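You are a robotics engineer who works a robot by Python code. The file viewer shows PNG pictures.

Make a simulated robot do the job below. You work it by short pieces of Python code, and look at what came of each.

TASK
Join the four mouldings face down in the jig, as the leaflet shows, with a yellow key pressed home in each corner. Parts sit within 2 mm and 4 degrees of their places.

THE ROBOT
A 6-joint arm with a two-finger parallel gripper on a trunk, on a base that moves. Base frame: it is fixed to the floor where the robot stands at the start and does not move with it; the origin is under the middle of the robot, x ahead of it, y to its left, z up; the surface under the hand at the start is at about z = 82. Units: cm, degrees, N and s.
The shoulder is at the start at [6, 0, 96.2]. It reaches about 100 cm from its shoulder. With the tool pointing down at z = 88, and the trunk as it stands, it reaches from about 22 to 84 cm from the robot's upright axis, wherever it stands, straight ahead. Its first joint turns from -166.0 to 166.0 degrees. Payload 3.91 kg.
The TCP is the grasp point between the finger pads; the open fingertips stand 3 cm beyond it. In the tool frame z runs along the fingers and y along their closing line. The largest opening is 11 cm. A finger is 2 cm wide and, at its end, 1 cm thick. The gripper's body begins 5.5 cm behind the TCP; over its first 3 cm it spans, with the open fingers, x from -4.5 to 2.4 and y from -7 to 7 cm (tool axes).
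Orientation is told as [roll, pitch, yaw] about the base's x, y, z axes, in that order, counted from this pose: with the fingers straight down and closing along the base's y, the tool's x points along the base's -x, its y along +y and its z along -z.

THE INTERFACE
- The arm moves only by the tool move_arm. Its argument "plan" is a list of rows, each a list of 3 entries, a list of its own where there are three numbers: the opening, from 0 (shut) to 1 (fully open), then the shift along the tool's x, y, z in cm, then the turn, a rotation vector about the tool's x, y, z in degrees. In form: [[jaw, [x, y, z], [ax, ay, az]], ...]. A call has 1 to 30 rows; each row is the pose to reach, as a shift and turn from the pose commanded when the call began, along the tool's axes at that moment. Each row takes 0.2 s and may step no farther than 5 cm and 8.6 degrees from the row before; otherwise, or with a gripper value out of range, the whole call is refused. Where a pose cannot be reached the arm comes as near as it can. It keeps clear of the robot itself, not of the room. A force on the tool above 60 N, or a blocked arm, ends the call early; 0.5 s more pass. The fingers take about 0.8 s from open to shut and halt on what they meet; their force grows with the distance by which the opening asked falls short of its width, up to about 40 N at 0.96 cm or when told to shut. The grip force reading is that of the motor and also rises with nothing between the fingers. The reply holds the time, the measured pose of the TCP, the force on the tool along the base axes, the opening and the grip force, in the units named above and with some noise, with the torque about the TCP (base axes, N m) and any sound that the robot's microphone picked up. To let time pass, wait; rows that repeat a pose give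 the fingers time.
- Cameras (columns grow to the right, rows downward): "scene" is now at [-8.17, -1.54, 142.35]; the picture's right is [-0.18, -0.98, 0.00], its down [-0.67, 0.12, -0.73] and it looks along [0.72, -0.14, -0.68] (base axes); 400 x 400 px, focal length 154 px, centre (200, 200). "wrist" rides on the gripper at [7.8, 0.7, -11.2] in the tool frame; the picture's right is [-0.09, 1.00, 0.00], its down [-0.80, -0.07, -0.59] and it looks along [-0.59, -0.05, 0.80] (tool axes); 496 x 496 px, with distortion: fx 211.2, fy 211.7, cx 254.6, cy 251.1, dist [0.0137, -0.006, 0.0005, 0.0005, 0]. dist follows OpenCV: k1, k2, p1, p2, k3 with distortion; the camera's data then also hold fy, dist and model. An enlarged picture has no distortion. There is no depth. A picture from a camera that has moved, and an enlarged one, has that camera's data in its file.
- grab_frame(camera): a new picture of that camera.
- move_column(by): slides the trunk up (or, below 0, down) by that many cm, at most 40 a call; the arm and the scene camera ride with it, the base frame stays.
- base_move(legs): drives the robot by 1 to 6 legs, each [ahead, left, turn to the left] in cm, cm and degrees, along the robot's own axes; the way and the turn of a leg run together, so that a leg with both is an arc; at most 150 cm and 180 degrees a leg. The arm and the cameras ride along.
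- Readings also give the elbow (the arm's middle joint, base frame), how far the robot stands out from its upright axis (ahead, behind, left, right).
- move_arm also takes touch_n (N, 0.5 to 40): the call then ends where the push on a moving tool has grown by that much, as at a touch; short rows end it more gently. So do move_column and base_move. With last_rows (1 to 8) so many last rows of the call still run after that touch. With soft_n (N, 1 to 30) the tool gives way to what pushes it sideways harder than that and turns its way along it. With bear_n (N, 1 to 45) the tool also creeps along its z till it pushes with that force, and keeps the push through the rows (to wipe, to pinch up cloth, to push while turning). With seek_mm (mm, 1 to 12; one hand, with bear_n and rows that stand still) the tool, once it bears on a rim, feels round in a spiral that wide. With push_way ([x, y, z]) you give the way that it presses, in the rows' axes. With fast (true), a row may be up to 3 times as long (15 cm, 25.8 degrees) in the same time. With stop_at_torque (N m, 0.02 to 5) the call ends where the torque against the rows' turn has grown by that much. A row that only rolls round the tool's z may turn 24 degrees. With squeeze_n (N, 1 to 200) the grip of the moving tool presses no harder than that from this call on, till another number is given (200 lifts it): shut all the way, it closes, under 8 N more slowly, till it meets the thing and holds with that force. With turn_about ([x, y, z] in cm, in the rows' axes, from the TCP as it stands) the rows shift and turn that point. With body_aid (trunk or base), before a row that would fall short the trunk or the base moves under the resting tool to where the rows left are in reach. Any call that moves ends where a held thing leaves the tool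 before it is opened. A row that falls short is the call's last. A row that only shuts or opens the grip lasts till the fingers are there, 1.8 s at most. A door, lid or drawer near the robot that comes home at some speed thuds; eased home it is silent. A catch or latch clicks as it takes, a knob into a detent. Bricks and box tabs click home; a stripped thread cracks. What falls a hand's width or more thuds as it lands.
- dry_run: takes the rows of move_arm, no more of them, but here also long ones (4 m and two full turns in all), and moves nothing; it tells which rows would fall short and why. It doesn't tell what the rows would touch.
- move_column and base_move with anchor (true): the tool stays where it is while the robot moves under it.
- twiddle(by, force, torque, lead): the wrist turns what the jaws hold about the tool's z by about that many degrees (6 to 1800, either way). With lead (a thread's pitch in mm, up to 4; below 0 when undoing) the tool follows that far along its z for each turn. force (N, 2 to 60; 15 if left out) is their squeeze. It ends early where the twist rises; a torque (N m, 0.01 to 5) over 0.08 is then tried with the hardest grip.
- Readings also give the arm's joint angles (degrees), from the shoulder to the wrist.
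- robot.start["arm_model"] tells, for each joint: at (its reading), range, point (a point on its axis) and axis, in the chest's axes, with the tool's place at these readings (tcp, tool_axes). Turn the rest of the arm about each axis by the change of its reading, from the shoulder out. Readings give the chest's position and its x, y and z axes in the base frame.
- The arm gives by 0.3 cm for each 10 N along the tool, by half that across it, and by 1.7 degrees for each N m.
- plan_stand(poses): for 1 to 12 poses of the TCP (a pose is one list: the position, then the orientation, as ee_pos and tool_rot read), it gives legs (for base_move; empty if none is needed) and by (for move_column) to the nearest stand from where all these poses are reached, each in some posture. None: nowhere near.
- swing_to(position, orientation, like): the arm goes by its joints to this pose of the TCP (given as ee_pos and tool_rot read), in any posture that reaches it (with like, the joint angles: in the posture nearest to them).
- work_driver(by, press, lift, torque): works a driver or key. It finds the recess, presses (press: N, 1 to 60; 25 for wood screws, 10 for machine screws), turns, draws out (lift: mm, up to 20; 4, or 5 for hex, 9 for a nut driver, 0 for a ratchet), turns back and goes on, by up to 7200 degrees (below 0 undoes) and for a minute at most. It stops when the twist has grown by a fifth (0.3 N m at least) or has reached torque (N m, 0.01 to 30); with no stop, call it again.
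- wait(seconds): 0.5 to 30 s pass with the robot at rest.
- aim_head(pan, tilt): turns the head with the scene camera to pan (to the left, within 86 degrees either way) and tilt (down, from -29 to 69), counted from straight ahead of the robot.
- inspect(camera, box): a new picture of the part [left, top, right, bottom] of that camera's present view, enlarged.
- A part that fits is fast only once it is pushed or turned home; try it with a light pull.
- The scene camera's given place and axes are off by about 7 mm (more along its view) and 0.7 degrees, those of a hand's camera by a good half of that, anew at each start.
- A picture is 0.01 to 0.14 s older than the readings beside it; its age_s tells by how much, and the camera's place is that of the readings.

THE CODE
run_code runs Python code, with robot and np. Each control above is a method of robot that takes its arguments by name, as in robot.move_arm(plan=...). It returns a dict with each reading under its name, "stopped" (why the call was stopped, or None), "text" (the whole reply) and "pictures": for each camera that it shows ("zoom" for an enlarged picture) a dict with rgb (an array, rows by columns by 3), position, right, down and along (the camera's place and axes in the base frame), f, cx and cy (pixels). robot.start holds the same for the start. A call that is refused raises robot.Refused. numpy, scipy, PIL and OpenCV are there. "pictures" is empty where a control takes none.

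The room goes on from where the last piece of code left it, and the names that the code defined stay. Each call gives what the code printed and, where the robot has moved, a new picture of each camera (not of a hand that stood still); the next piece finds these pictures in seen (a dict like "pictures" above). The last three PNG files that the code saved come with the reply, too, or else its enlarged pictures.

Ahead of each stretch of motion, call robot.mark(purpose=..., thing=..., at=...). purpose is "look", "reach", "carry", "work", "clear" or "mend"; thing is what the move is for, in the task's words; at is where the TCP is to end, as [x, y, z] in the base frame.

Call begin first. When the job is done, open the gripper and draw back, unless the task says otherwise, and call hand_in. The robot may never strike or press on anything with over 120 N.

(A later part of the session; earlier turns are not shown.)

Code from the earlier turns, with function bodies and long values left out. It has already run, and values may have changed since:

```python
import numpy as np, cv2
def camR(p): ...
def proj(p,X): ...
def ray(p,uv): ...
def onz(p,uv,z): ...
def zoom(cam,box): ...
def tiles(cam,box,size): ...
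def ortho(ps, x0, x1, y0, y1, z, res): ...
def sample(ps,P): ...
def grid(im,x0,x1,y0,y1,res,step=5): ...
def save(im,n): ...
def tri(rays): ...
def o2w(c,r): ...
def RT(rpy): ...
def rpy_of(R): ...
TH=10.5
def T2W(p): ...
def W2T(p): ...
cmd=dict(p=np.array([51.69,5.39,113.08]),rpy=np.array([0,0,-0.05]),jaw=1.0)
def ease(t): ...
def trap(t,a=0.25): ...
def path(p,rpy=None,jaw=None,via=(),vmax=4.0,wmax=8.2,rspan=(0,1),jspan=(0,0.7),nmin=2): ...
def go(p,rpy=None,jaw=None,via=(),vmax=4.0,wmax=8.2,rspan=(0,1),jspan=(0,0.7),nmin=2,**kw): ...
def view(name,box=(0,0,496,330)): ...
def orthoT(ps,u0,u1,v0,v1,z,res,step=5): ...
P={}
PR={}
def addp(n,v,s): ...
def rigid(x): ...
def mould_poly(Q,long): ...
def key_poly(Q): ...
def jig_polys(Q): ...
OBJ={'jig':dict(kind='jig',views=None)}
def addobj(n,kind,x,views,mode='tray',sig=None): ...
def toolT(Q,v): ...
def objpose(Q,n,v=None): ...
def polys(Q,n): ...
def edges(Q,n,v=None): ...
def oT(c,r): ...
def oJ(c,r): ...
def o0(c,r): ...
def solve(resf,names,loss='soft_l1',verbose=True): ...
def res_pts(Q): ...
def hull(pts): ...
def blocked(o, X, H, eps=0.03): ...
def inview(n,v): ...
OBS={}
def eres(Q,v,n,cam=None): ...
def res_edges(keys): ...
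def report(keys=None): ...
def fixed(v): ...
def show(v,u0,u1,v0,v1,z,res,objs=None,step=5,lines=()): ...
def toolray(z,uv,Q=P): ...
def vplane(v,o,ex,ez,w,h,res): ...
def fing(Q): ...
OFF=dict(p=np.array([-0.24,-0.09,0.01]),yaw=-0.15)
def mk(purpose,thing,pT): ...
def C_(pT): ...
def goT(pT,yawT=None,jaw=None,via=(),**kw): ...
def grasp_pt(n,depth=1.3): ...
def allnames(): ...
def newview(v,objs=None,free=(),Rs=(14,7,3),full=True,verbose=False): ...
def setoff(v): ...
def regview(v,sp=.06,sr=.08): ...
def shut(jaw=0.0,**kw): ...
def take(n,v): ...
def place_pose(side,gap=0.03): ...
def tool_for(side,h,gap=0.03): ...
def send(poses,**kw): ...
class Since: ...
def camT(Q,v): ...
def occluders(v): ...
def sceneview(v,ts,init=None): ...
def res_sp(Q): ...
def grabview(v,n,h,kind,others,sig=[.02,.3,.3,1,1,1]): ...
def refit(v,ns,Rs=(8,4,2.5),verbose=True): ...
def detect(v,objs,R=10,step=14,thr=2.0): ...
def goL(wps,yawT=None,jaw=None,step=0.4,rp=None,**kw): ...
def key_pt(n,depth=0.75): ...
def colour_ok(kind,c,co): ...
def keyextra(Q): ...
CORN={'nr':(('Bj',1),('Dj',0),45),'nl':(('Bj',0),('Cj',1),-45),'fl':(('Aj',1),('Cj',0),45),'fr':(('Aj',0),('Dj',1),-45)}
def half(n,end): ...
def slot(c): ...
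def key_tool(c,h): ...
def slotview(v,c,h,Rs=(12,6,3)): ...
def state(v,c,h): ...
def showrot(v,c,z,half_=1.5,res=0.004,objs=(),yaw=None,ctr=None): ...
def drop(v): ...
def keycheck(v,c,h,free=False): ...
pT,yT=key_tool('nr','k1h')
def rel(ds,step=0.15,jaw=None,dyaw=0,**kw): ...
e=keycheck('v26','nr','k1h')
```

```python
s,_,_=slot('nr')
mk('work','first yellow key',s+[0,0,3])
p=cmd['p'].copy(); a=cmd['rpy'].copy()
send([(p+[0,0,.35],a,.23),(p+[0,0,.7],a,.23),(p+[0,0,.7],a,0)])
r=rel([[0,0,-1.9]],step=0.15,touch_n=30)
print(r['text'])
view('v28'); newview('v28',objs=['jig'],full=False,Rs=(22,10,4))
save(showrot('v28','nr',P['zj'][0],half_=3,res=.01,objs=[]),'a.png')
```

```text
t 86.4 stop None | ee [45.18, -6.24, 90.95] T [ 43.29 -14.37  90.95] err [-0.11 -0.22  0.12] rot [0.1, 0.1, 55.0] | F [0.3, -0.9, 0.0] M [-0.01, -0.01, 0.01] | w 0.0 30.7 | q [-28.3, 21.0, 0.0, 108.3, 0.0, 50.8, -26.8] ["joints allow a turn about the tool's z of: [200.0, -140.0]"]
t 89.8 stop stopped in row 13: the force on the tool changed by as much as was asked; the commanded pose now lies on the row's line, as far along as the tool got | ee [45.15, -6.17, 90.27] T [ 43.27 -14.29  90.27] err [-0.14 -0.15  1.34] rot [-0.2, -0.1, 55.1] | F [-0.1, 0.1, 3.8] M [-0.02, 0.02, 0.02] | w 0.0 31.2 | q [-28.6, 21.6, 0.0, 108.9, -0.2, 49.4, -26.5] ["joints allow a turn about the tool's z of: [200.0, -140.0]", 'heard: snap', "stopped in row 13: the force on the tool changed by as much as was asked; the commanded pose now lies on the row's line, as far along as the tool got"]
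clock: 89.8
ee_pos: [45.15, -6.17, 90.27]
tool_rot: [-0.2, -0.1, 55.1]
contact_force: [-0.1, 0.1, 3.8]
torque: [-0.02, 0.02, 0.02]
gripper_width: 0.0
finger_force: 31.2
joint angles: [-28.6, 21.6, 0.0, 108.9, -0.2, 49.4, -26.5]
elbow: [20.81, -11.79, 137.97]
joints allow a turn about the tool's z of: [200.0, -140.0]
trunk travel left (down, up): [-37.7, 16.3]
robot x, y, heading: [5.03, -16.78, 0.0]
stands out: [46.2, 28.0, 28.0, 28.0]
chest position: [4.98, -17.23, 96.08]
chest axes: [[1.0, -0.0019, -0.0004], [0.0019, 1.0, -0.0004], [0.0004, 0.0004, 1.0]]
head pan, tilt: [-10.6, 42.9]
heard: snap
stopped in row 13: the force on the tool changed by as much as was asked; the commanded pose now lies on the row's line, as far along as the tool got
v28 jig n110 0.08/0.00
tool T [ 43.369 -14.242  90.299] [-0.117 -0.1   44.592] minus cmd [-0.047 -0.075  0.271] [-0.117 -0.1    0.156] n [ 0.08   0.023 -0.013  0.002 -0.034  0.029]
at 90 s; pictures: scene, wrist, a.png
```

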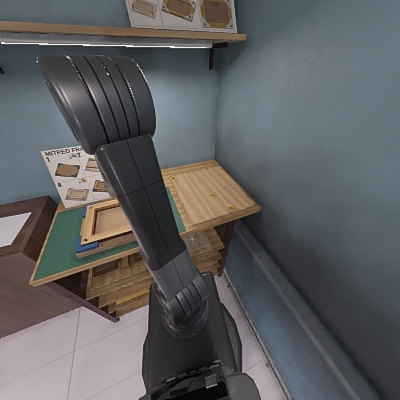

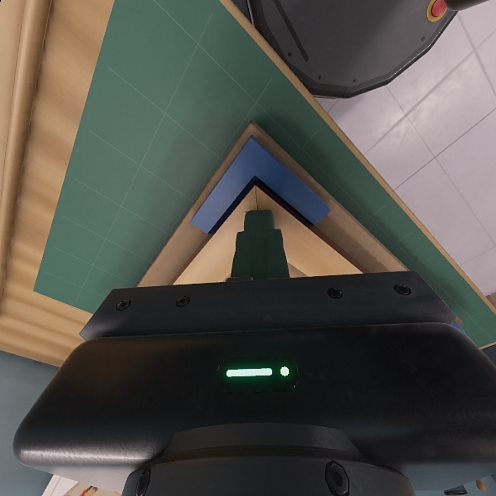

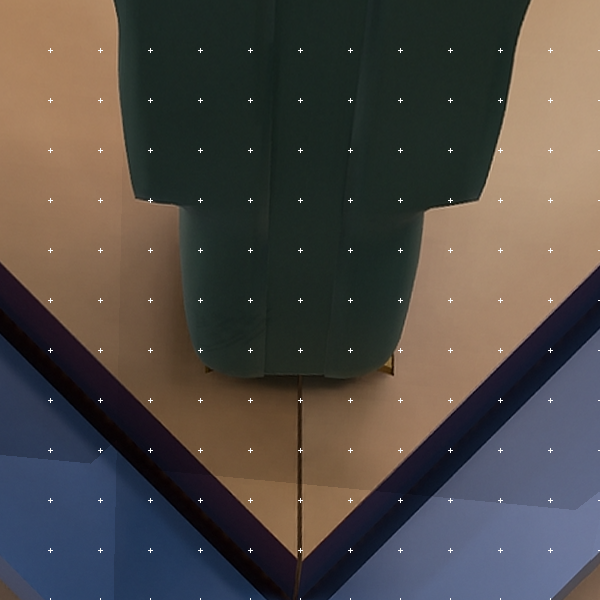

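```python
mk('clear','first yellow key',s+[0,0,6.5])
goT(s+[0.3,-0.2,6.5],None,0.29,vmax=1.6,jspan=(.3,1))
def keyhome(v,c,name):
    s,y,_=slot(c); ns=[CORN[c][0][0],CORN[c][1][0]]
    newview(v,objs=['jig'],full=False,Rs=(22,10,4))
    addobj(name,'key',[s[0],s[1],s[2]+.1,0,0,y-90],Since(int(v[1:])),'jig',[.1,.1,.2,1,1,2]); refit(v,[name],Rs=(10,5,3))
    save(showrot(v,c,P['zj'][0],half_=2,res=.006,objs=[]),'a.png'); drop(v)
keyhome('v29','nr','k1j')
```

```text
t 90.7 stop None | ee [45.4, -6.38, 93.64] T [ 43.48 -14.55  93.64] err [-0.14 -0.13  0.22] rot [-0.2, -0.1, 55.1] | F [0.2, -0.5, 0.4] M [0.0, -0.01, 0.0] | w 3.18 0.0 | q [-28.1, 18.0, 0.0, 106.4, -0.2, 55.4, -27.0] ["joints allow a turn about the tool's z of: [200.0, -140.0]"]
v29 jig n114 0.09/0.00
tool T [ 43.48  -14.481  93.617] [-0.118 -0.112 44.613] minus cmd [-0.151 -0.067  0.202] [-0.118 -0.112  0.177] n [-0.022  0.02  -0.09   0.005 -0.047 -0.001]
k1j [ 43.266 -14.434  87.254   0.043   0.082 -45.794] +- [0.027 0.024 0.082 0.8   0.946 0.455]
v29 k1j n20 0.05/0.00
at 91 s; pictures: scene, wrist, a.png
```

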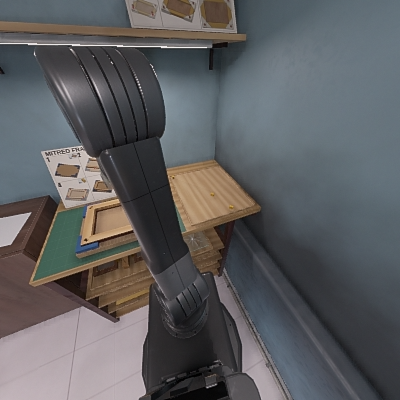

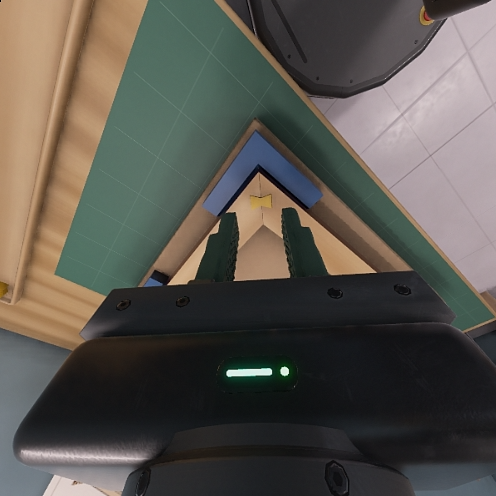

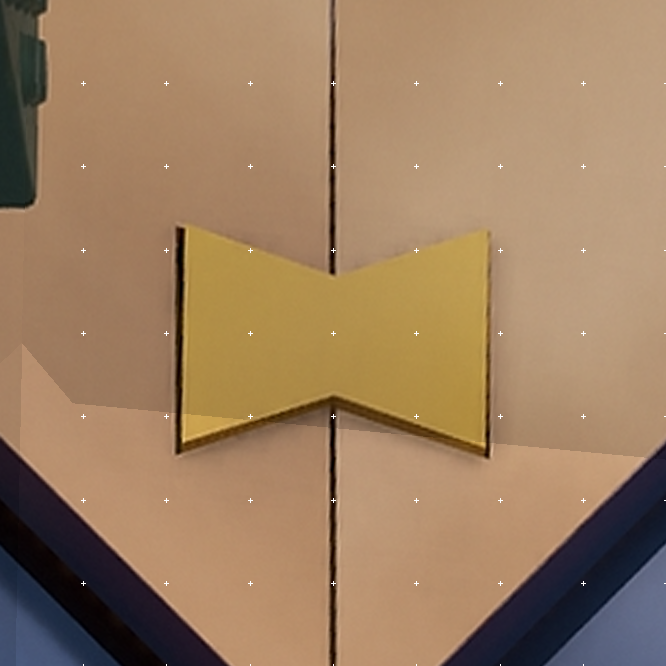

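```python
g_=key_pt('k4')
OFF['p']=np.array([-0.18,-0.1,0.12]); OFF['yaw']=-0.15
mk('reach','second yellow key',g_)
goT(g_+[0,0,2],P['k4'][2]+90,0.29,via=[s+[4,-2,10],g_+[-2,1,10]],vmax=3.8,rspan=(.05,.85))
newview('v30',objs=['k4','k2','k3','jig'],full=False); print(g_,P['k4'])
save(show('v30',76,84,-38,-30,P['zs'][1],0.016,objs=['k4'],step=1),'a.png')
```

```text
t 95.0 stop None | ee [84.59, -19.01, 88.57] T [ 79.71 -34.11  88.57] err [-0.13  0.01  0.13] rot [0.1, 0.0, 101.5] | F [0.2, 0.3, 0.4] M [-0.01, -0.01, -0.02] | w 3.18 0.0 | q [-3.8, 67.5, 0.0, 27.3, -0.1, 85.2, -97.8] ["joints allow a turn about the tool's z of: [270.0, -70.0]"]
v30 k4 n24 0.06/0.00
tool T [ 79.84  -34.167  88.585] [ 0.062  0.018 90.949] minus cmd [ 0.006 -0.025  0.141] [ 0.062  0.018 -0.07 ] n [ 0.09  -0.023 -0.023 -0.005 -0.012  0.001]
[ 79.64323911 -34.20735443  86.5637584 ] [ 79.64323911 -34.20735443   0.8689004 ]
at 95 s; pictures: scene, wrist, a.png
```

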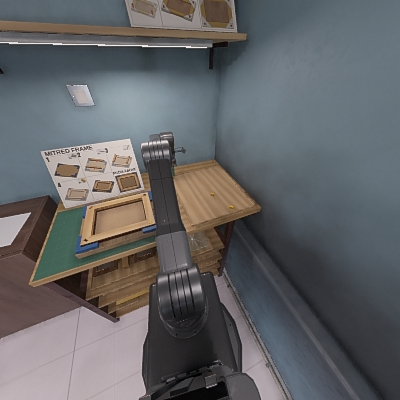

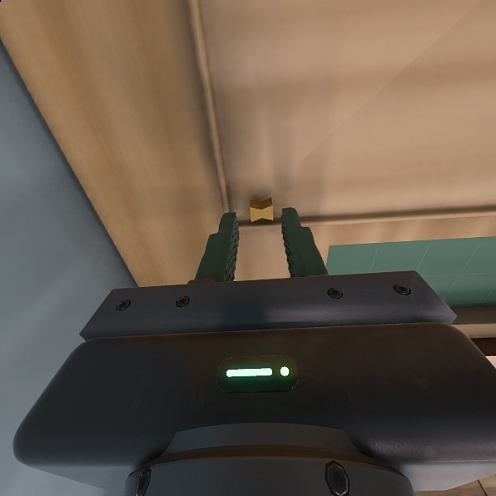

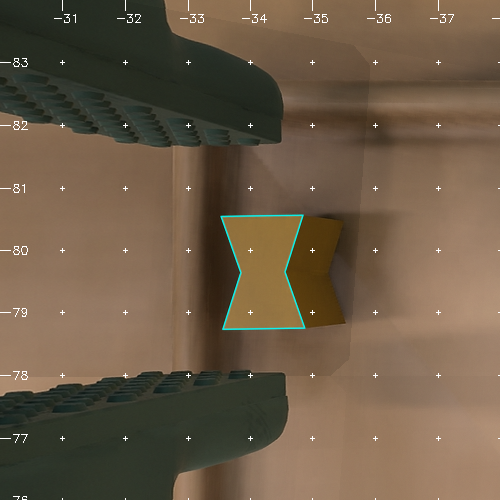

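```python
setoff('v30'); OFF['p']=OFF['p']*.7+.3*np.array([-0.15,-0.08,0.14])
goT(g_,P['k4'][2]+90,0.29,via=[g_+[0,0,1.2]],vmax=1.0)
shut(0)
def keygrab(v,n):
    OBJ[n]['views']=Since(0,int(v[1:])-1); view(v); regview(v); x=take(n,v); x[1]=0
    if x[5]>0: x[5]-=180
    addobj(n+'h','key',x,Since(int(v[1:])),'hand',[.15,.1,.08,2,2,2]); OBJ[n+'h'].update(extra=keyextra,skip=(2,5))
    refit(v,[n+'h'],Rs=(16,8,3))
    save(zoom('wrist',[218,180,300,262])['rgb'],'a.png')
keygrab('v31','k4')
```

```text
t 95.9 stop None | ee [84.5, -19.3, 86.48] T [ 79.57 -34.38  86.48] err [-0.08 -0.22  0.06] rot [0.1, 0.0, 101.5] | F [0.4, 0.0, 0.0] M [0.03, 0.01, 0.0] | w 3.18 0.0 | q [-3.6, 68.2, 0.0, 29.3, -0.1, 82.6, -98.0] ["joints allow a turn about the tool's z of: [270.0, -70.0]"]
t 96.7 stop None | ee [84.52, -19.28, 86.48] T [ 79.59 -34.36  86.48] err [-0.06 -0.2   0.06] rot [0.2, 0.0, 101.5] | F [-0.5, 0.1, -0.6] M [0.02, -0.04, -0.01] | w 1.65 40.0 | q [-3.6, 68.2, 0.0, 29.1, -0.1, 82.7, -98.0] ['mean force: [0.03, 0.1, -0.15]', "joints allow a turn about the tool's z of: [270.0, -70.0]"]
k4h [  0.105   0.014  -2.218   0.052  -0.45  -90.162] +- [0.035 0.012 0.061 0.301 0.774 0.56 ]
v31 k4h n21 0.04/0.00
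at 97 s; pictures: scene, wrist, a.png
```

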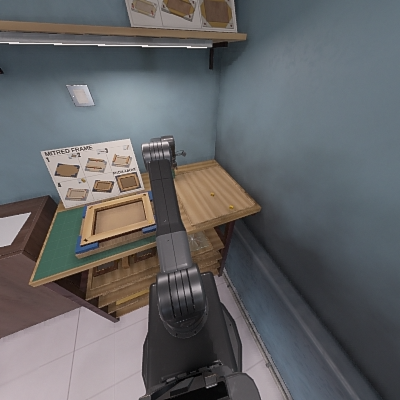

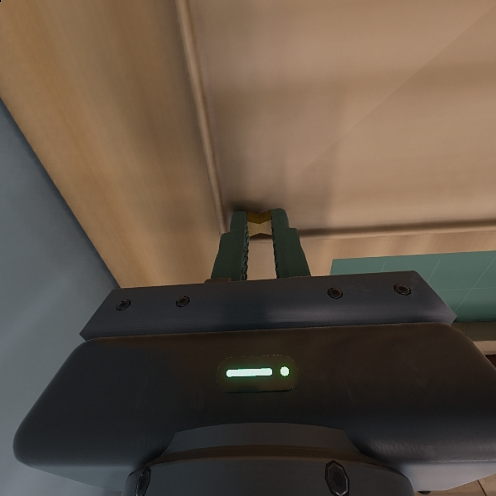

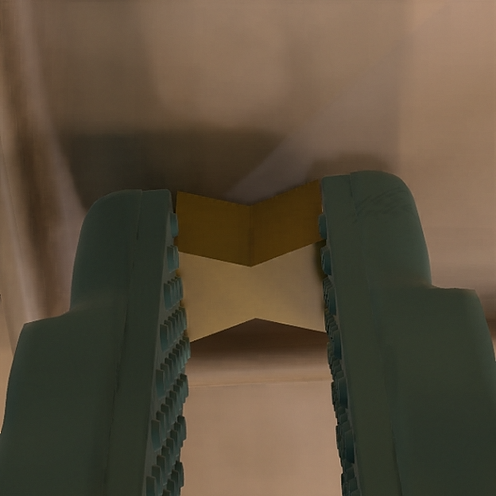

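```python
pT,yT=key_tool('fl','k4h'); print(pT,yT)
OFF['p']=np.array([-0.08,-0.14,0.15]); OFF['yaw']=0.0
mk('carry','second yellow key',pT)
via=[g_+[0,0,11],[66,-28,98],pT+[0,-6,7]]
print(np.array([W2T(p[0]) for p in path(C_(pT+[0,0,2.2]),yT+TH,0,[C_(v) for v in via],3.8)]).round(1).tolist())
goT(pT+[0,0,2.2],yT,0,via=via,vmax=3.8,rspan=(.15,.85))
slotview('v32','fl','k4h')
save(showrot('v32','fl',P['zj'][0],res=.005,objs=['Aj','Cj','k4h']),'b.png')
```

```text
[63.66528925 11.90880441 91.02475842] 45.11354145293111
[[79.7, -34.2, 86.8], [79.6, -34.1, 87.9], [79.2, -33.8, 89.7], [78.1, -33.0, 91.9], [76.3, -31.0, 93.8], [74.2, -28.2, 95.2], [72.4, -25.1, 96.0], [70.8, -21.8, 96.5], [69.4, -18.4, 96.8], [68.2, -14.8, 96.9], [67.2, -11.3, 96.9], [66.3, -7.7, 96.8], [65.6, -4.0, 96.5], [64.9, -0.4, 96.2], [64.4, 3.2, 95.7], [64.1, 6.5, 95.1], [63.9, 9.0, 94.5], [63.8, 10.8, 93.8], [63.8, 11.7, 93.3], [63.8, 12.0, 93.1]]
t 101.8 stop None | ee [60.48, 23.32, 93.25] T [63.72 11.91 93.25] err [-0.03 -0.13  0.18] rot [0.2, 0.0, 55.5] | F [-0.2, -0.5, -0.5] M [0.01, 0.0, 0.04] | w 1.66 40.0 | q [-45.1, 50.1, 0.0, 54.0, 0.2, 75.7, -10.5] ["joints allow a turn about the tool's z of: [180.0, -160.0]"]
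v32 jig n62 0.13/0.00
tool T [63.746 11.94  93.225] [ 0.167 -0.053 44.973] minus cmd [-0.006 -0.095  0.15 ] [ 0.167 -0.053 -0.14 ] n [ 0.034  0.08  -0.022  0.047  0.026  0.001]
['1:5', '2:16', '3:16', '4:6', '15:10', '16:9']
v32 k4h n21 0.06/0.00 | v32 Aj n30 0.06/0.00 | v32 Cj n30 0.13/0.00
Aj [ 65.559  -1.204 180.033] +- [0.01  0.012 0.042]
Cj [ 53.551  13.784 -89.956] +- [0.011 0.004 0.032]
n_v32 [ 0.034  0.079 -0.022  0.053  0.025 -0.   ] +- [0.01  0.01  0.008 0.069 0.047 0.024]
k4h [  0.12    0.013  -2.237   0.029  -0.284 -90.081] +- [0.035 0.012 0.061 0.303 0.78  0.561]
slot [63.752 11.993 87.157] halves differ (along mitre, across) [0.002 0.001] | key foot - slot [0.071 0.045 2.181] key rpy [  0.09  -0.11 -45.11]
at 102 s; pictures: scene, wrist, a.png, b.png
```

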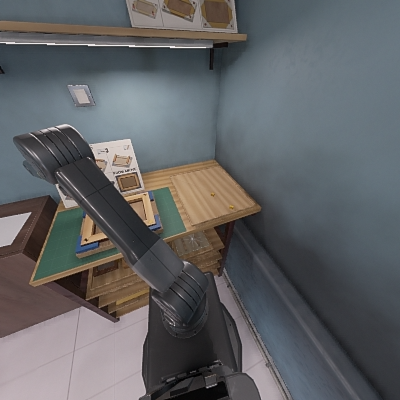

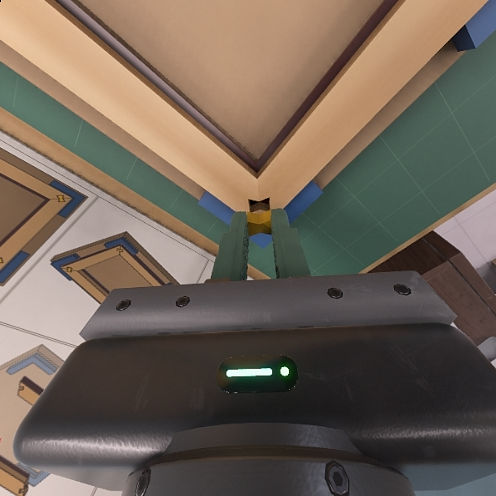

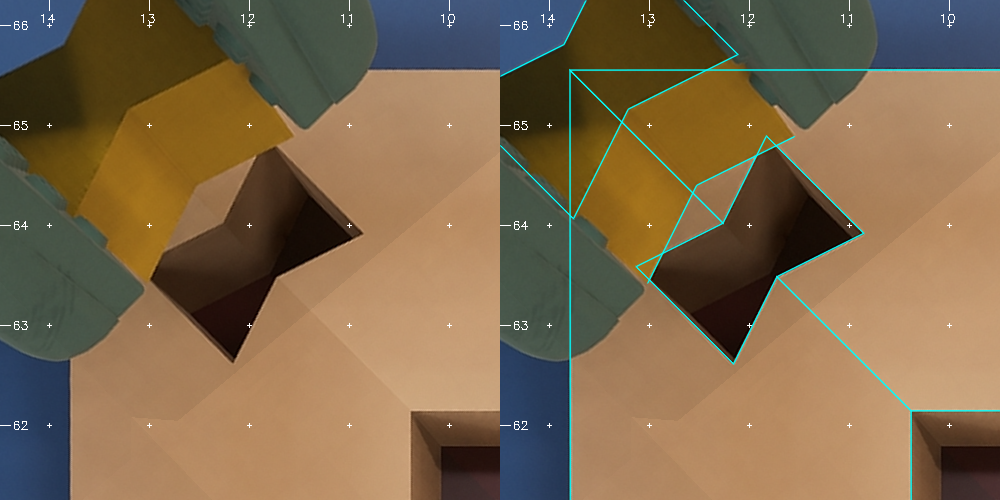

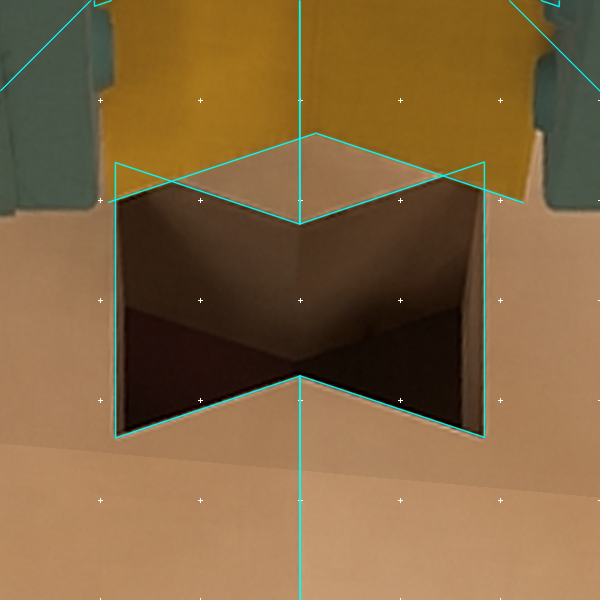

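```python
drop('v32'); setoff('v32')
pT,yT=key_tool('fl','k4h')
goT(pT+[0,0,0.3],yT,0,vmax=0.9)
e=keycheck('v33','fl','k4h')
```

```text
t 102.7 stop None | ee [60.49, 23.27, 91.49] T [63.72 11.86 91.49] err [ 0.05 -0.13  0.3 ] rot [0.2, 0.0, 55.5] | F [0.1, 0.3, -0.4] M [0.02, 0.05, 0.01] | w 1.66 39.3 | q [-45.1, 50.9, 0.0, 55.5, 0.2, 73.4, -10.5] ["joints allow a turn about the tool's z of: [180.0, -160.0]"]
v33 jig n53 0.07/0.00
tool T [63.676 11.865 91.544] [ 0.18  -0.012 44.938] minus cmd [ 0.007 -0.134  0.35 ] [ 0.18  -0.012 -0.26 ] n [-0.022 -0.006 -0.002  0.016  0.05  -0.032]
v33 k4h n21 0.05/0.00
v33 jig n53 0.12/0.00 | v33 k4h n21 0.05/0.00 | v33 Aj n24 0.06/0.00 | v33 Cj n24 0.12/0.00
[  0.118   0.014  -2.232  -0.027  -0.231 -90.056]
slot [63.752 11.993 87.157] halves differ (along mitre, across) [0.002 0.001] | key foot - slot [-0.007 -0.033  0.504] key rpy [  0.02  -0.04 -45.08]
at 103 s; pictures: scene, wrist, a.png
```

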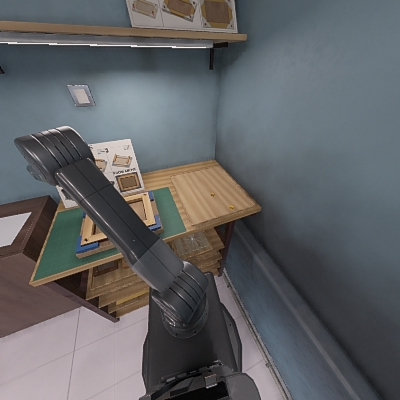

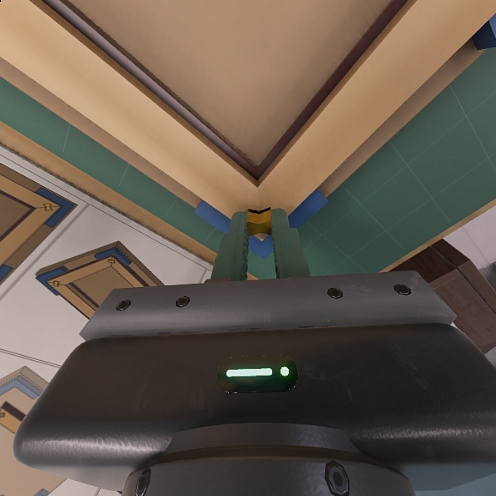

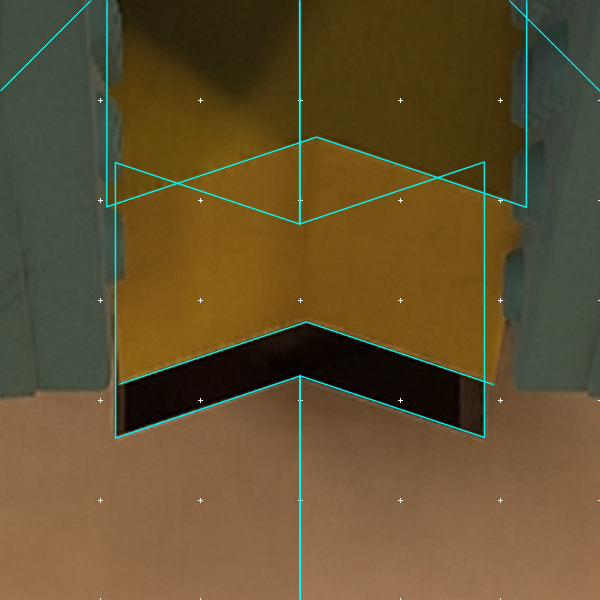

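```python
drop('v33'); setoff('v33')
mk('work','second yellow key',pT+[0,0,-0.7])
r=rel([[-e[0],-e[1],-0.14],[-e[0],-e[1],-e[2]-0.55]],touch_n=12)
e=keycheck('v34','fl','k4h')
```

```text
t 104.8 stop None | ee [60.33, 23.26, 90.25] T [63.56 11.88 90.25] err [-0.11 -0.18  0.11] rot [0.2, 0.0, 55.5] | F [1.3, 0.3, -0.1] M [-0.02, 0.01, -0.01] | w 1.66 40.1 | q [-45.2, 51.7, 0.0, 56.1, 0.3, 72.0, -10.5] ["joints allow a turn about the tool's z of: [180.0, -160.0]"]
v34 jig n46 0.05/0.00
tool T [63.647 11.926 90.255] [ 0.126 -0.052 44.903] minus cmd [-0.033 -0.112  0.115] [ 0.126 -0.052 -0.295] n [ 0.033  0.078 -0.027  0.022  0.003 -0.032]
v34 k4h n13 0.01/0.00
v34 jig n46 0.10/0.00 | v34 k4h n13 0.01/0.00 | v34 Aj n24 0.28/0.00
[  0.114   0.014  -2.226  -0.051  -0.154 -90.035]
slot [63.752 11.993 87.157] halves differ (along mitre, across) [0.002 0.001] | key foot - slot [-0.032  0.025 -0.771] key rpy [ -0.07   0.01 -45.07]
at 105 s; pictures: scene, wrist, a.png
```

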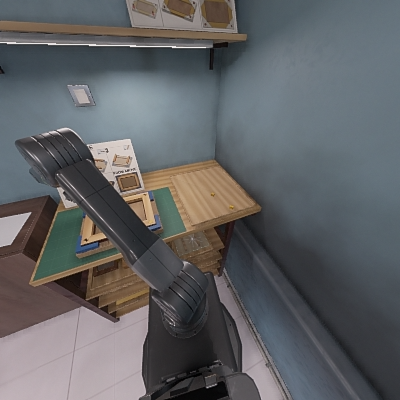

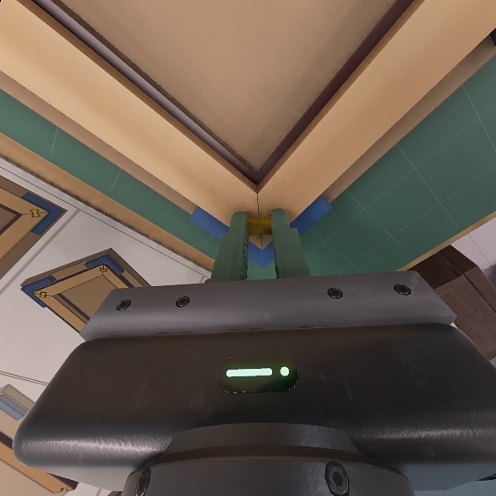

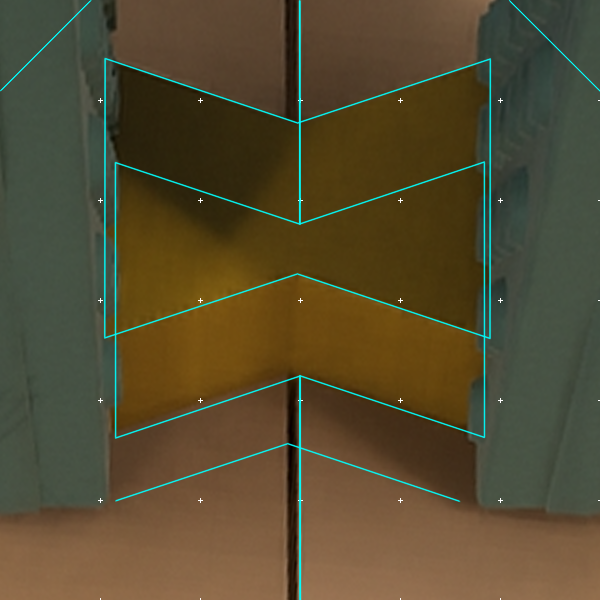

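```python
drop('v34'); OBJ['k4h']['views']=Since(31,34)
shut(0.23)
newview('v35',objs=['jig'],full=False,Rs=(22,10,4))
save(showrot('v35','fl',P['zj'][0],half_=2,res=.008,objs=[]),'a.png')
```

```text
t 105.6 stop None | ee [60.35, 23.23, 90.17] T [63.57 11.84 90.17] err [-0.09 -0.21  0.03] rot [0.2, 0.1, 55.5] | F [0.1, -0.2, -1.0] M [0.04, -0.03, -0.01] | w 2.59 0.1 | q [-45.2, 51.8, 0.0, 56.2, 0.2, 72.1, -10.4] ['mean force: [-0.03, 0.12, -0.18]', "joints allow a turn about the tool's z of: [180.0, -160.0]"]
v35 jig n47 0.09/0.00
tool T [63.599 11.956 90.219] [ 0.137  0.027 44.887] minus cmd [-0.086 -0.091  0.08 ] [ 0.137  0.027 -0.311] n [ 0.021  0.066 -0.046  0.003  0.005 -0.016]
at 106 s; pictures: scene, wrist, a.png
```

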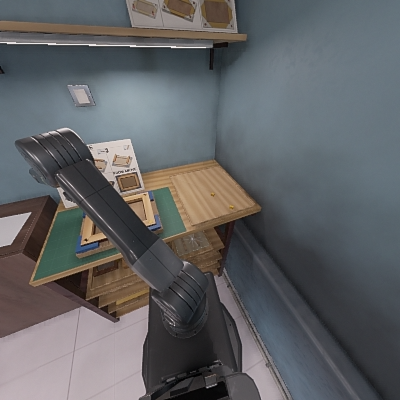

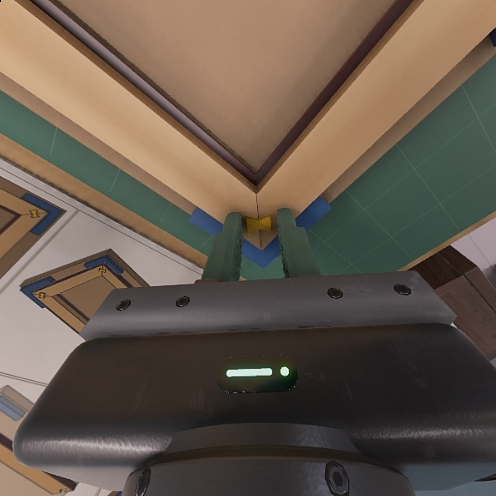

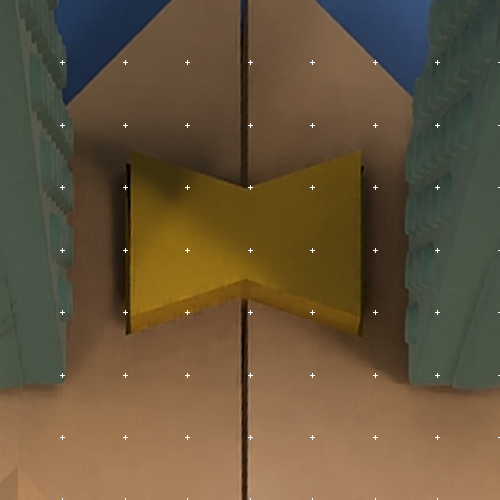

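```python
def press(c,thing,v):
    s,_,_=slot(c); setoff(v); mk('work',thing,s+[0,0,3])
    p=cmd['p'].copy(); a=cmd['rpy'].copy(); q=C_(s+[0,0,3.85])
    send([((p+q)/2,a,.23),(q,a,.23),(q,a,0)])
    return rel([[0,0,-2.0]],step=0.15,touch_n=30)
r=press('fl','second yellow key','v35')
```

```text
t 107.1 stop None | ee [60.57, 23.31, 91.19] T [63.8  11.88 91.19] err [-0.01 -0.19  0.26] rot [0.2, 0.1, 55.5] | F [0.2, 0.5, 0.0] M [-0.04, 0.03, -0.01] | w 0.01 31.3 | q [-45.2, 51.5, 0.0, 55.2, 0.2, 73.3, -10.4] ["joints allow a turn about the tool's z of: [180.0, -160.0]"]
t 110.2 stop None | ee [60.39, 23.39, 90.35] T [63.64 11.99 90.35] err [-0.19 -0.11  1.42] rot [0.0, -0.4, 55.4] | F [-0.2, 0.3, 24.6] M [-0.01, 0.03, -0.02] | w 0.01 30.5 | q [-45.2, 52.1, 0.0, 55.8, 0.1, 71.8, -10.4] ["joints allow a turn about the tool's z of: [180.0, -160.0]", 'heard: snap']
at 110 s; pictures: scene, wrist
```

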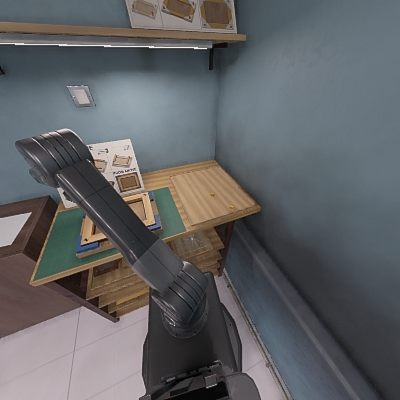

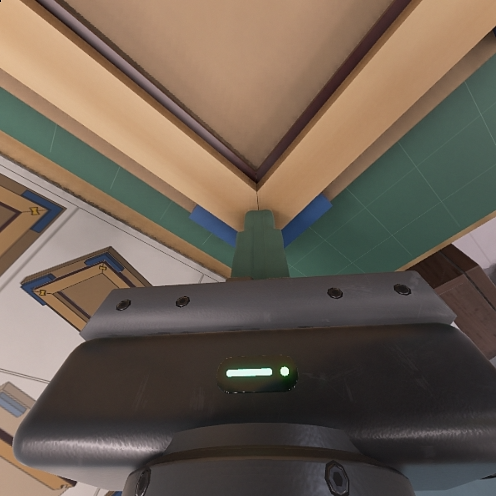

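```python
s,_,_=slot('fl')
mk('clear','second yellow key',s+[0,0,6.5])
goT(s+[-0.1,-0.2,6.5],None,0.29,via=[s+[0,0,5]],vmax=1.8,jspan=(.5,1))
keyhome('v36','fl','k4j')
```

```text
t 111.6 stop None | ee [60.39, 23.03, 93.77] T [63.58 11.64 93.77] err [-0.13 -0.26  0.19] rot [0.2, 0.2, 55.4] | F [0.4, 0.9, -0.3] M [0.01, -0.02, 0.0] | w 3.2 0.1 | q [-45.0, 49.7, 0.0, 54.0, 0.2, 76.4, -10.6] ["joints allow a turn about the tool's z of: [180.0, -160.0]"]
v36 jig n67 0.13/0.00
tool T [63.668 11.715 93.792] [ 0.158  0.085 44.935] minus cmd [-0.056 -0.165  0.214] [ 0.158  0.085 -0.263] n [0.081 0.016 0.033 0.018 0.053 0.06 ]
k4j [ 63.701  12.025  87.288   0.073  -0.026 -45.089] +- [0.027 0.026 0.083 0.797 0.945 0.465]
v36 k4j n20 0.04/0.00
at 112 s; pictures: scene, wrist, a.png
```

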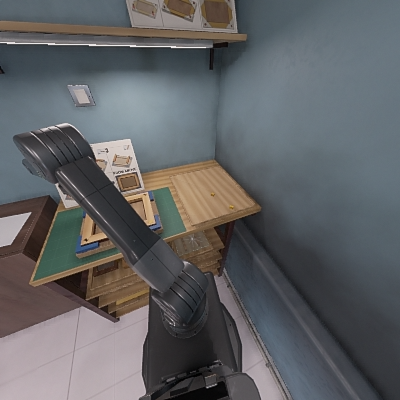

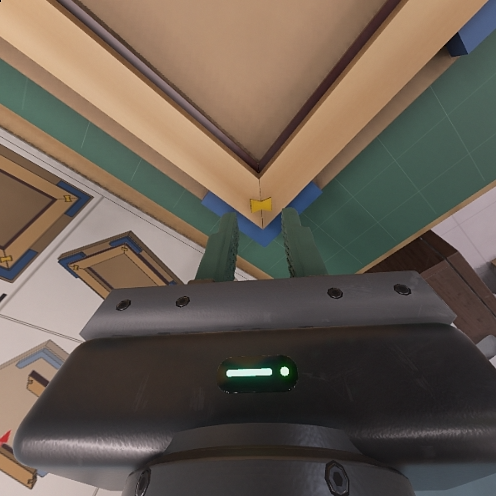

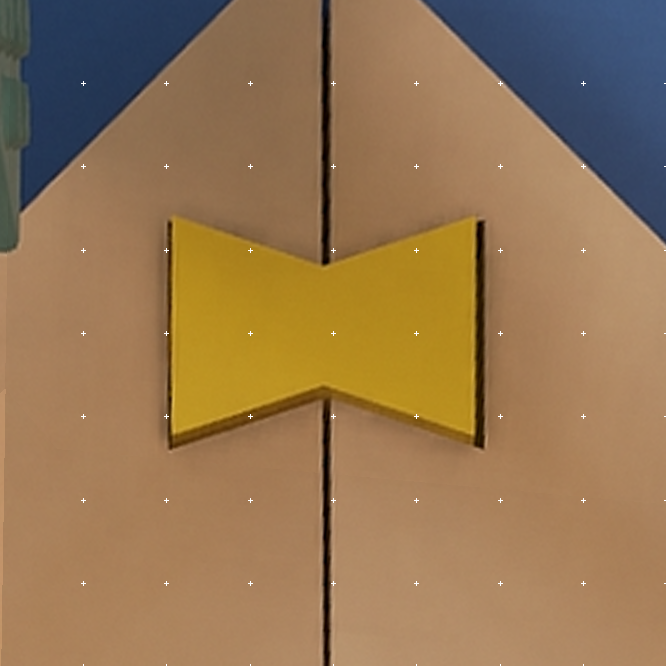

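```python
g_=key_pt('k2')
OFF['p']=np.array([-0.14,-0.06,0.12]); OFF['yaw']=0.0
mk('reach','third yellow key',g_)
goT(g_+[0,0,2],P['k2'][2]-90,0.29,via=[s+[-2,-6,10],g_+[0,5,11]],vmax=4.3,rspan=(.05,.9))
newview('v37',objs=['k2','k3','jig'],full=False); print(g_,P['k2'])
zs_=zoom('scene',[78,180,162,264])
save(cv2.resize(zs_['rgb'],None,fx=2,fy=2,interpolation=cv2.INTER_CUBIC),'a.png')
```

```text
t 116.8 stop None | ee [62.03, -40.52, 88.84] T [ 53.61 -51.15  88.84] err [-0.05 -0.09  0.4 ] rot [-0.4, 0.1, -46.0] | F [0.3, 0.0, -0.7] M [0.02, -0.02, 0.0] | w 3.2 0.1 | q [17.7, 43.8, 0.0, 74.1, -0.2, 62.3, 28.4] ["joints allow a turn about the tool's z of: [140.0, -200.0]"]
v37 k2 n24 0.07/0.00 | v37 k3 n27 0.14/0.00
tool T [ 53.519 -51.212  88.821] [ -0.169   0.05  -56.577] minus cmd [-0.124 -0.167  0.377] [-0.169  0.05   0.108] n [-0.054 -0.071  0.006 -0.008 -0.004 -0.05 ]
[ 53.52333956 -51.1035227   86.5637584 ] [ 53.52333956 -51.1035227   33.31449658]
at 117 s; pictures: scene, wrist, a.png
```

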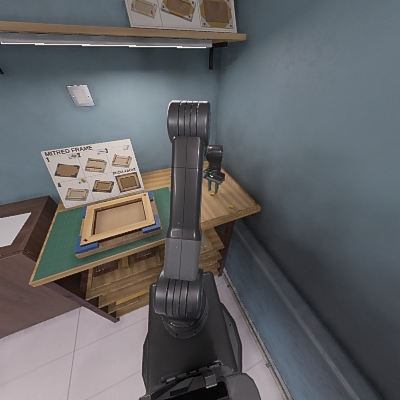

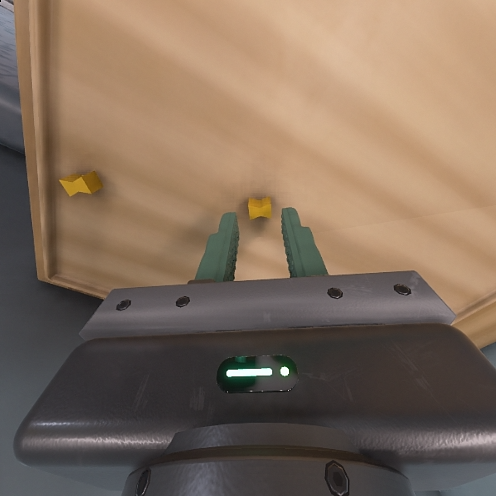

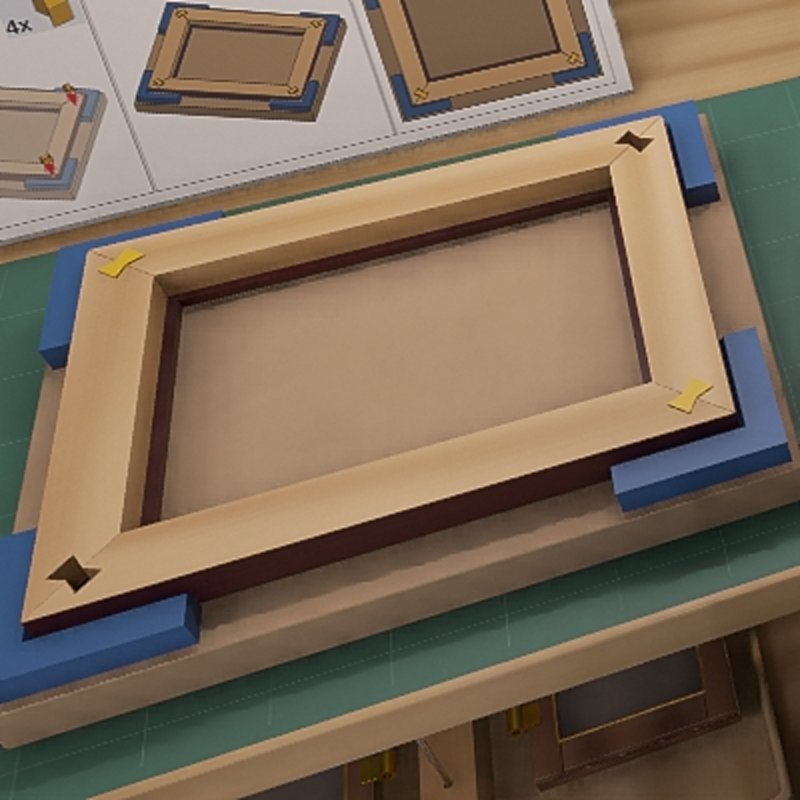

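```python
setoff('v37'); OFF['p']=np.array([-0.14,-0.13,0.2])
goT(g_,P['k2'][2]-90,0.29,vmax=1.0)
shut(0)
keygrab('v38','k2')
```

```text
t 117.9 stop None | ee [61.9, -40.54, 86.65] T [ 53.48 -51.14  86.65] err [-0.18 -0.18  0.29] rot [-0.4, 0.1, -46.0] | F [0.6, -0.1, -0.4] M [0.01, -0.03, -0.03] | w 3.2 0.1 | q [17.7, 45.5, 0.0, 75.1, -0.2, 59.5, 28.4] ["joints allow a turn about the tool's z of: [140.0, -200.0]"]
t 118.6 stop None | ee [61.91, -40.51, 86.64] T [ 53.49 -51.11  86.64] err [-0.17 -0.15  0.28] rot [0.0, 0.0, -46.4] | F [-0.1, 0.5, -0.2] M [0.02, 0.03, -0.02] | w 1.69 39.5 | q [17.7, 45.4, 0.0, 75.3, -0.1, 59.3, 28.6] ['mean force: [-0.12, 0.09, 0.01]', "joints allow a turn about the tool's z of: [140.0, -200.0]"]
k2h [  0.038   0.011  -2.344  -0.45    0.326 -90.657] +- [0.033 0.011 0.059 0.301 0.78  0.539]
v38 k2h n23 0.07/0.00
at 119 s; pictures: scene, wrist, a.png
```

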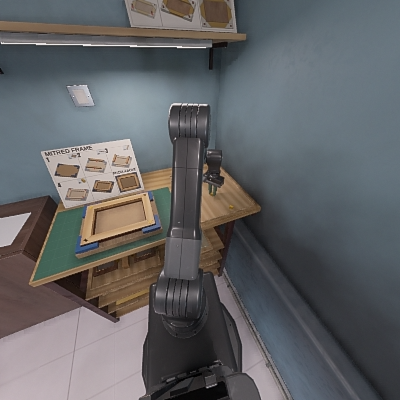

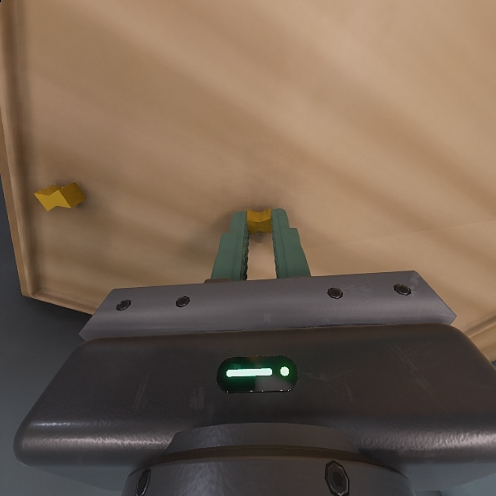

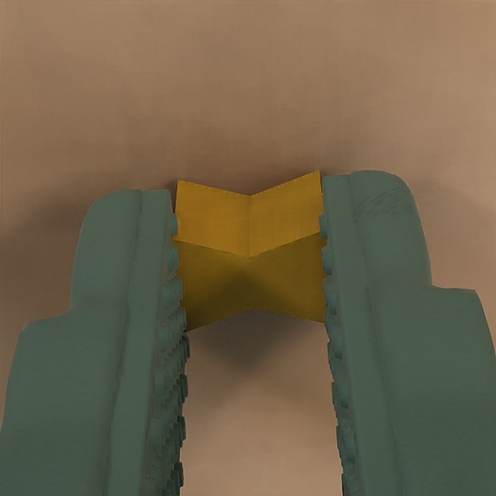

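```python
P['Dj'][:]=[53.48,-16.24,90]; P['Cj'][:]=[53.49,13.82,-90]; P['Bj'][:]=[41.49,-1.22,0]
for n in('Aj','Bj','Cj','Dj'): PR[n]=(P[n].copy(),np.array([.2,.2,.2]))
pT,yT=key_tool('fr','k2h'); print(pT,yT)
OFF['p']=np.array([-0.06,-0.12,0.17]); OFF['yaw']=-0.15
mk('carry','third yellow key',pT)
goT(pT+[0,0,2.2],yT,0,via=[g_+[0,0,10],pT+[-1,-4,7]],vmax=3.8,rspan=(.15,.85))
slotview('v39','fr','k2h')
save(showrot('v39','fr',P['zj'][0],res=.005,objs=['Aj','Dj','k2h']),'a.png')
```

```text
[ 63.69101067 -14.41913457  91.1511621 ] -44.54037055278036
t 122.7 stop None | ee [65.32, -2.61, 93.44] T [ 63.75 -14.47  93.44] err [ 0.01 -0.16  0.26] rot [0.0, 0.0, -34.0] | F [-0.1, 0.0, 0.0] M [0.0, 0.02, 0.02] | w 1.69 39.8 | q [-21.8, 40.6, 0.0, 71.4, 0.1, 68.0, 55.6] ["joints allow a turn about the tool's z of: [110.0, -220.0]"]
v39 jig n76 0.06/0.00
tool T [ 63.711 -14.392  93.342] [  0.011   0.068 -44.448] minus cmd [-0.045 -0.089  0.16 ] [ 0.011  0.068 -0.058] n [ 0.046  0.053 -0.074  0.033  0.027  0.07 ]
['7:6', '8:17', '9:16', '10:5', '21:24', '22:8']
v39 k2h n23 0.09/0.00 | v39 Aj n29 0.10/0.00 | v39 Dj n29 0.05/0.00
Aj [ 65.546  -1.208 180.037] +- [0.009 0.013 0.041]
Dj [ 53.475 -16.241  90.054] +- [0.013 0.004 0.029]
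n_v39 [ 0.046  0.053 -0.073  0.036  0.023  0.071] +- [0.01  0.01  0.009 0.07  0.047 0.023]
k2h [  0.038   0.008  -2.344  -0.389   0.438 -90.563] +- [0.033 0.011 0.059 0.302 0.781 0.539]
slot [ 63.714 -14.42   87.157] halves differ (along mitre, across) [0.041 0.076] | key foot - slot [0.028 0.028 2.191] key rpy [  -0.46    0.45 -135.01]
at 123 s; pictures: scene, wrist, a.png
```

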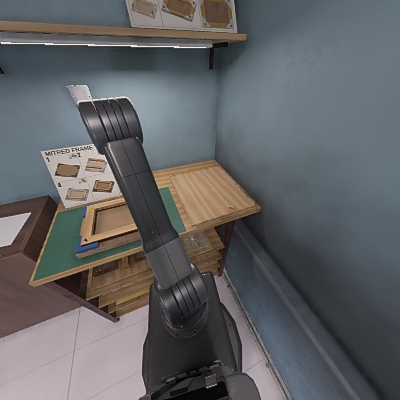

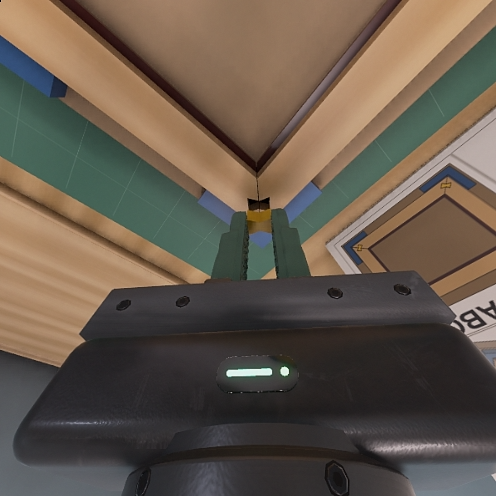

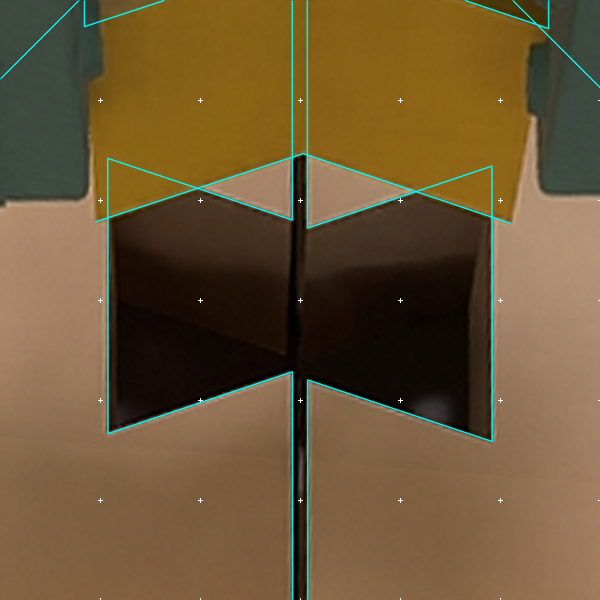

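```python
drop('v39'); setoff('v39')
pT,yT=key_tool('fr','k2h')
goT(pT+[0,0,0.25],yT,0,vmax=0.9)
e=keycheck('v40','fr','k2h')
```

```text
t 123.6 stop None | ee [65.22, -2.53, 91.45] T [ 63.67 -14.37  91.45] err [-0.07 -0.05  0.21] rot [0.0, 0.1, -34.0] | F [0.3, 0.1, 0.5] M [-0.01, -0.02, -0.02] | w 1.69 39.9 | q [-21.8, 41.9, 0.0, 72.7, 0.1, 65.4, 55.6] ["joints allow a turn about the tool's z of: [110.0, -220.0]"]
v40 jig n68 0.06/0.00
tool T [ 63.635 -14.439  91.448] [ -0.001   0.089 -44.455] minus cmd [-0.086 -0.121  0.208] [-0.001  0.089  0.095] n [-0.045 -0.002  0.07   0.016  0.05   0.045]
v40 k2h n23 0.09/0.00
v40 jig n68 0.06/0.00 | v40 k2h n23 0.09/0.00 | v40 Aj n24 0.09/0.00 | v40 Dj n24 0.04/0.00
[  0.032   0.007  -2.332  -0.449   0.364 -90.605]
slot [ 63.714 -14.42   87.157] halves differ (along mitre, across) [0.041 0.076] | key foot - slot [-0.057 -0.014  0.309] key rpy [  -0.52    0.35 -135.06]
at 124 s; pictures: scene, wrist, a.png
```

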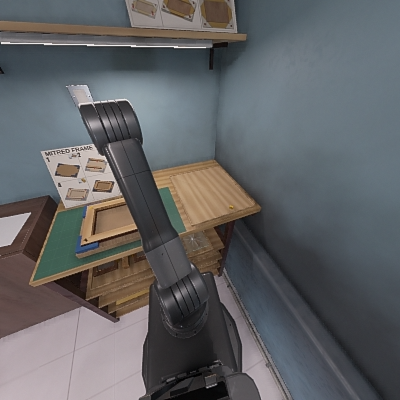

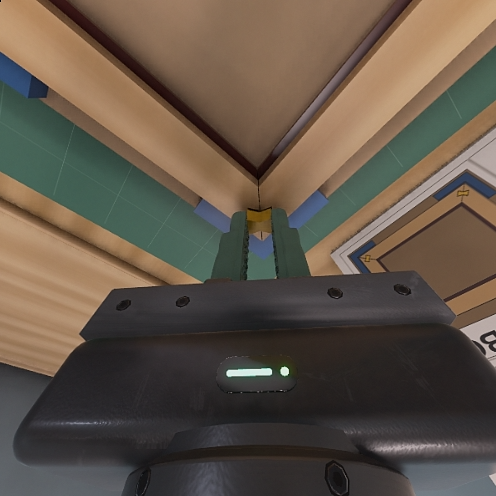

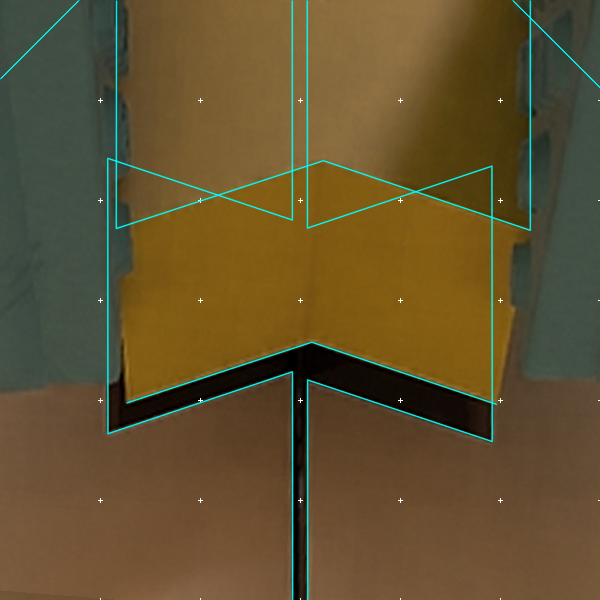

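```python
drop('v40'); setoff('v40')
mk('work','third yellow key',pT+[0,0,-0.75])
r=rel([[-e[0],-e[1],-0.12],[-e[0],-e[1],-e[2]-0.72]],touch_n=12)
e=keycheck('v41','fr','k2h')
```

```text
t 125.6 stop None | ee [65.17, -2.65, 90.37] T [ 63.6  -14.48  90.37] err [-0.17 -0.19  0.16] rot [0.0, 0.1, -34.0] | F [-0.2, 0.0, 0.0] M [0.0, 0.03, -0.01] | w 1.69 40.2 | q [-21.7, 42.7, 0.0, 73.3, 0.2, 64.1, 55.5] ["joints allow a turn about the tool's z of: [110.0, -220.0]"]
v41 jig n60 0.10/0.00
tool T [ 63.658 -14.489  90.383] [  0.015   0.098 -44.465] minus cmd [-0.107 -0.19   0.172] [0.015 0.098 0.084] n [ 0.059  0.077 -0.035  0.053  0.022  0.063]
v41 k2h n17 0.08/0.00
v41 jig n60 0.18/0.00 | v41 k2h n17 0.08/0.00 | v41 Aj n24 0.38/0.00 | v41 Dj n24 0.44/0.00
[  0.042   0.007  -2.348  -0.249  -0.016 -90.737]
slot [ 63.714 -14.42   87.157] halves differ (along mitre, across) [0.041 0.076] | key foot - slot [-0.021 -0.082 -0.778] key rpy [  -0.39   -0.04 -135.24]
at 126 s; pictures: scene, wrist, a.png
```

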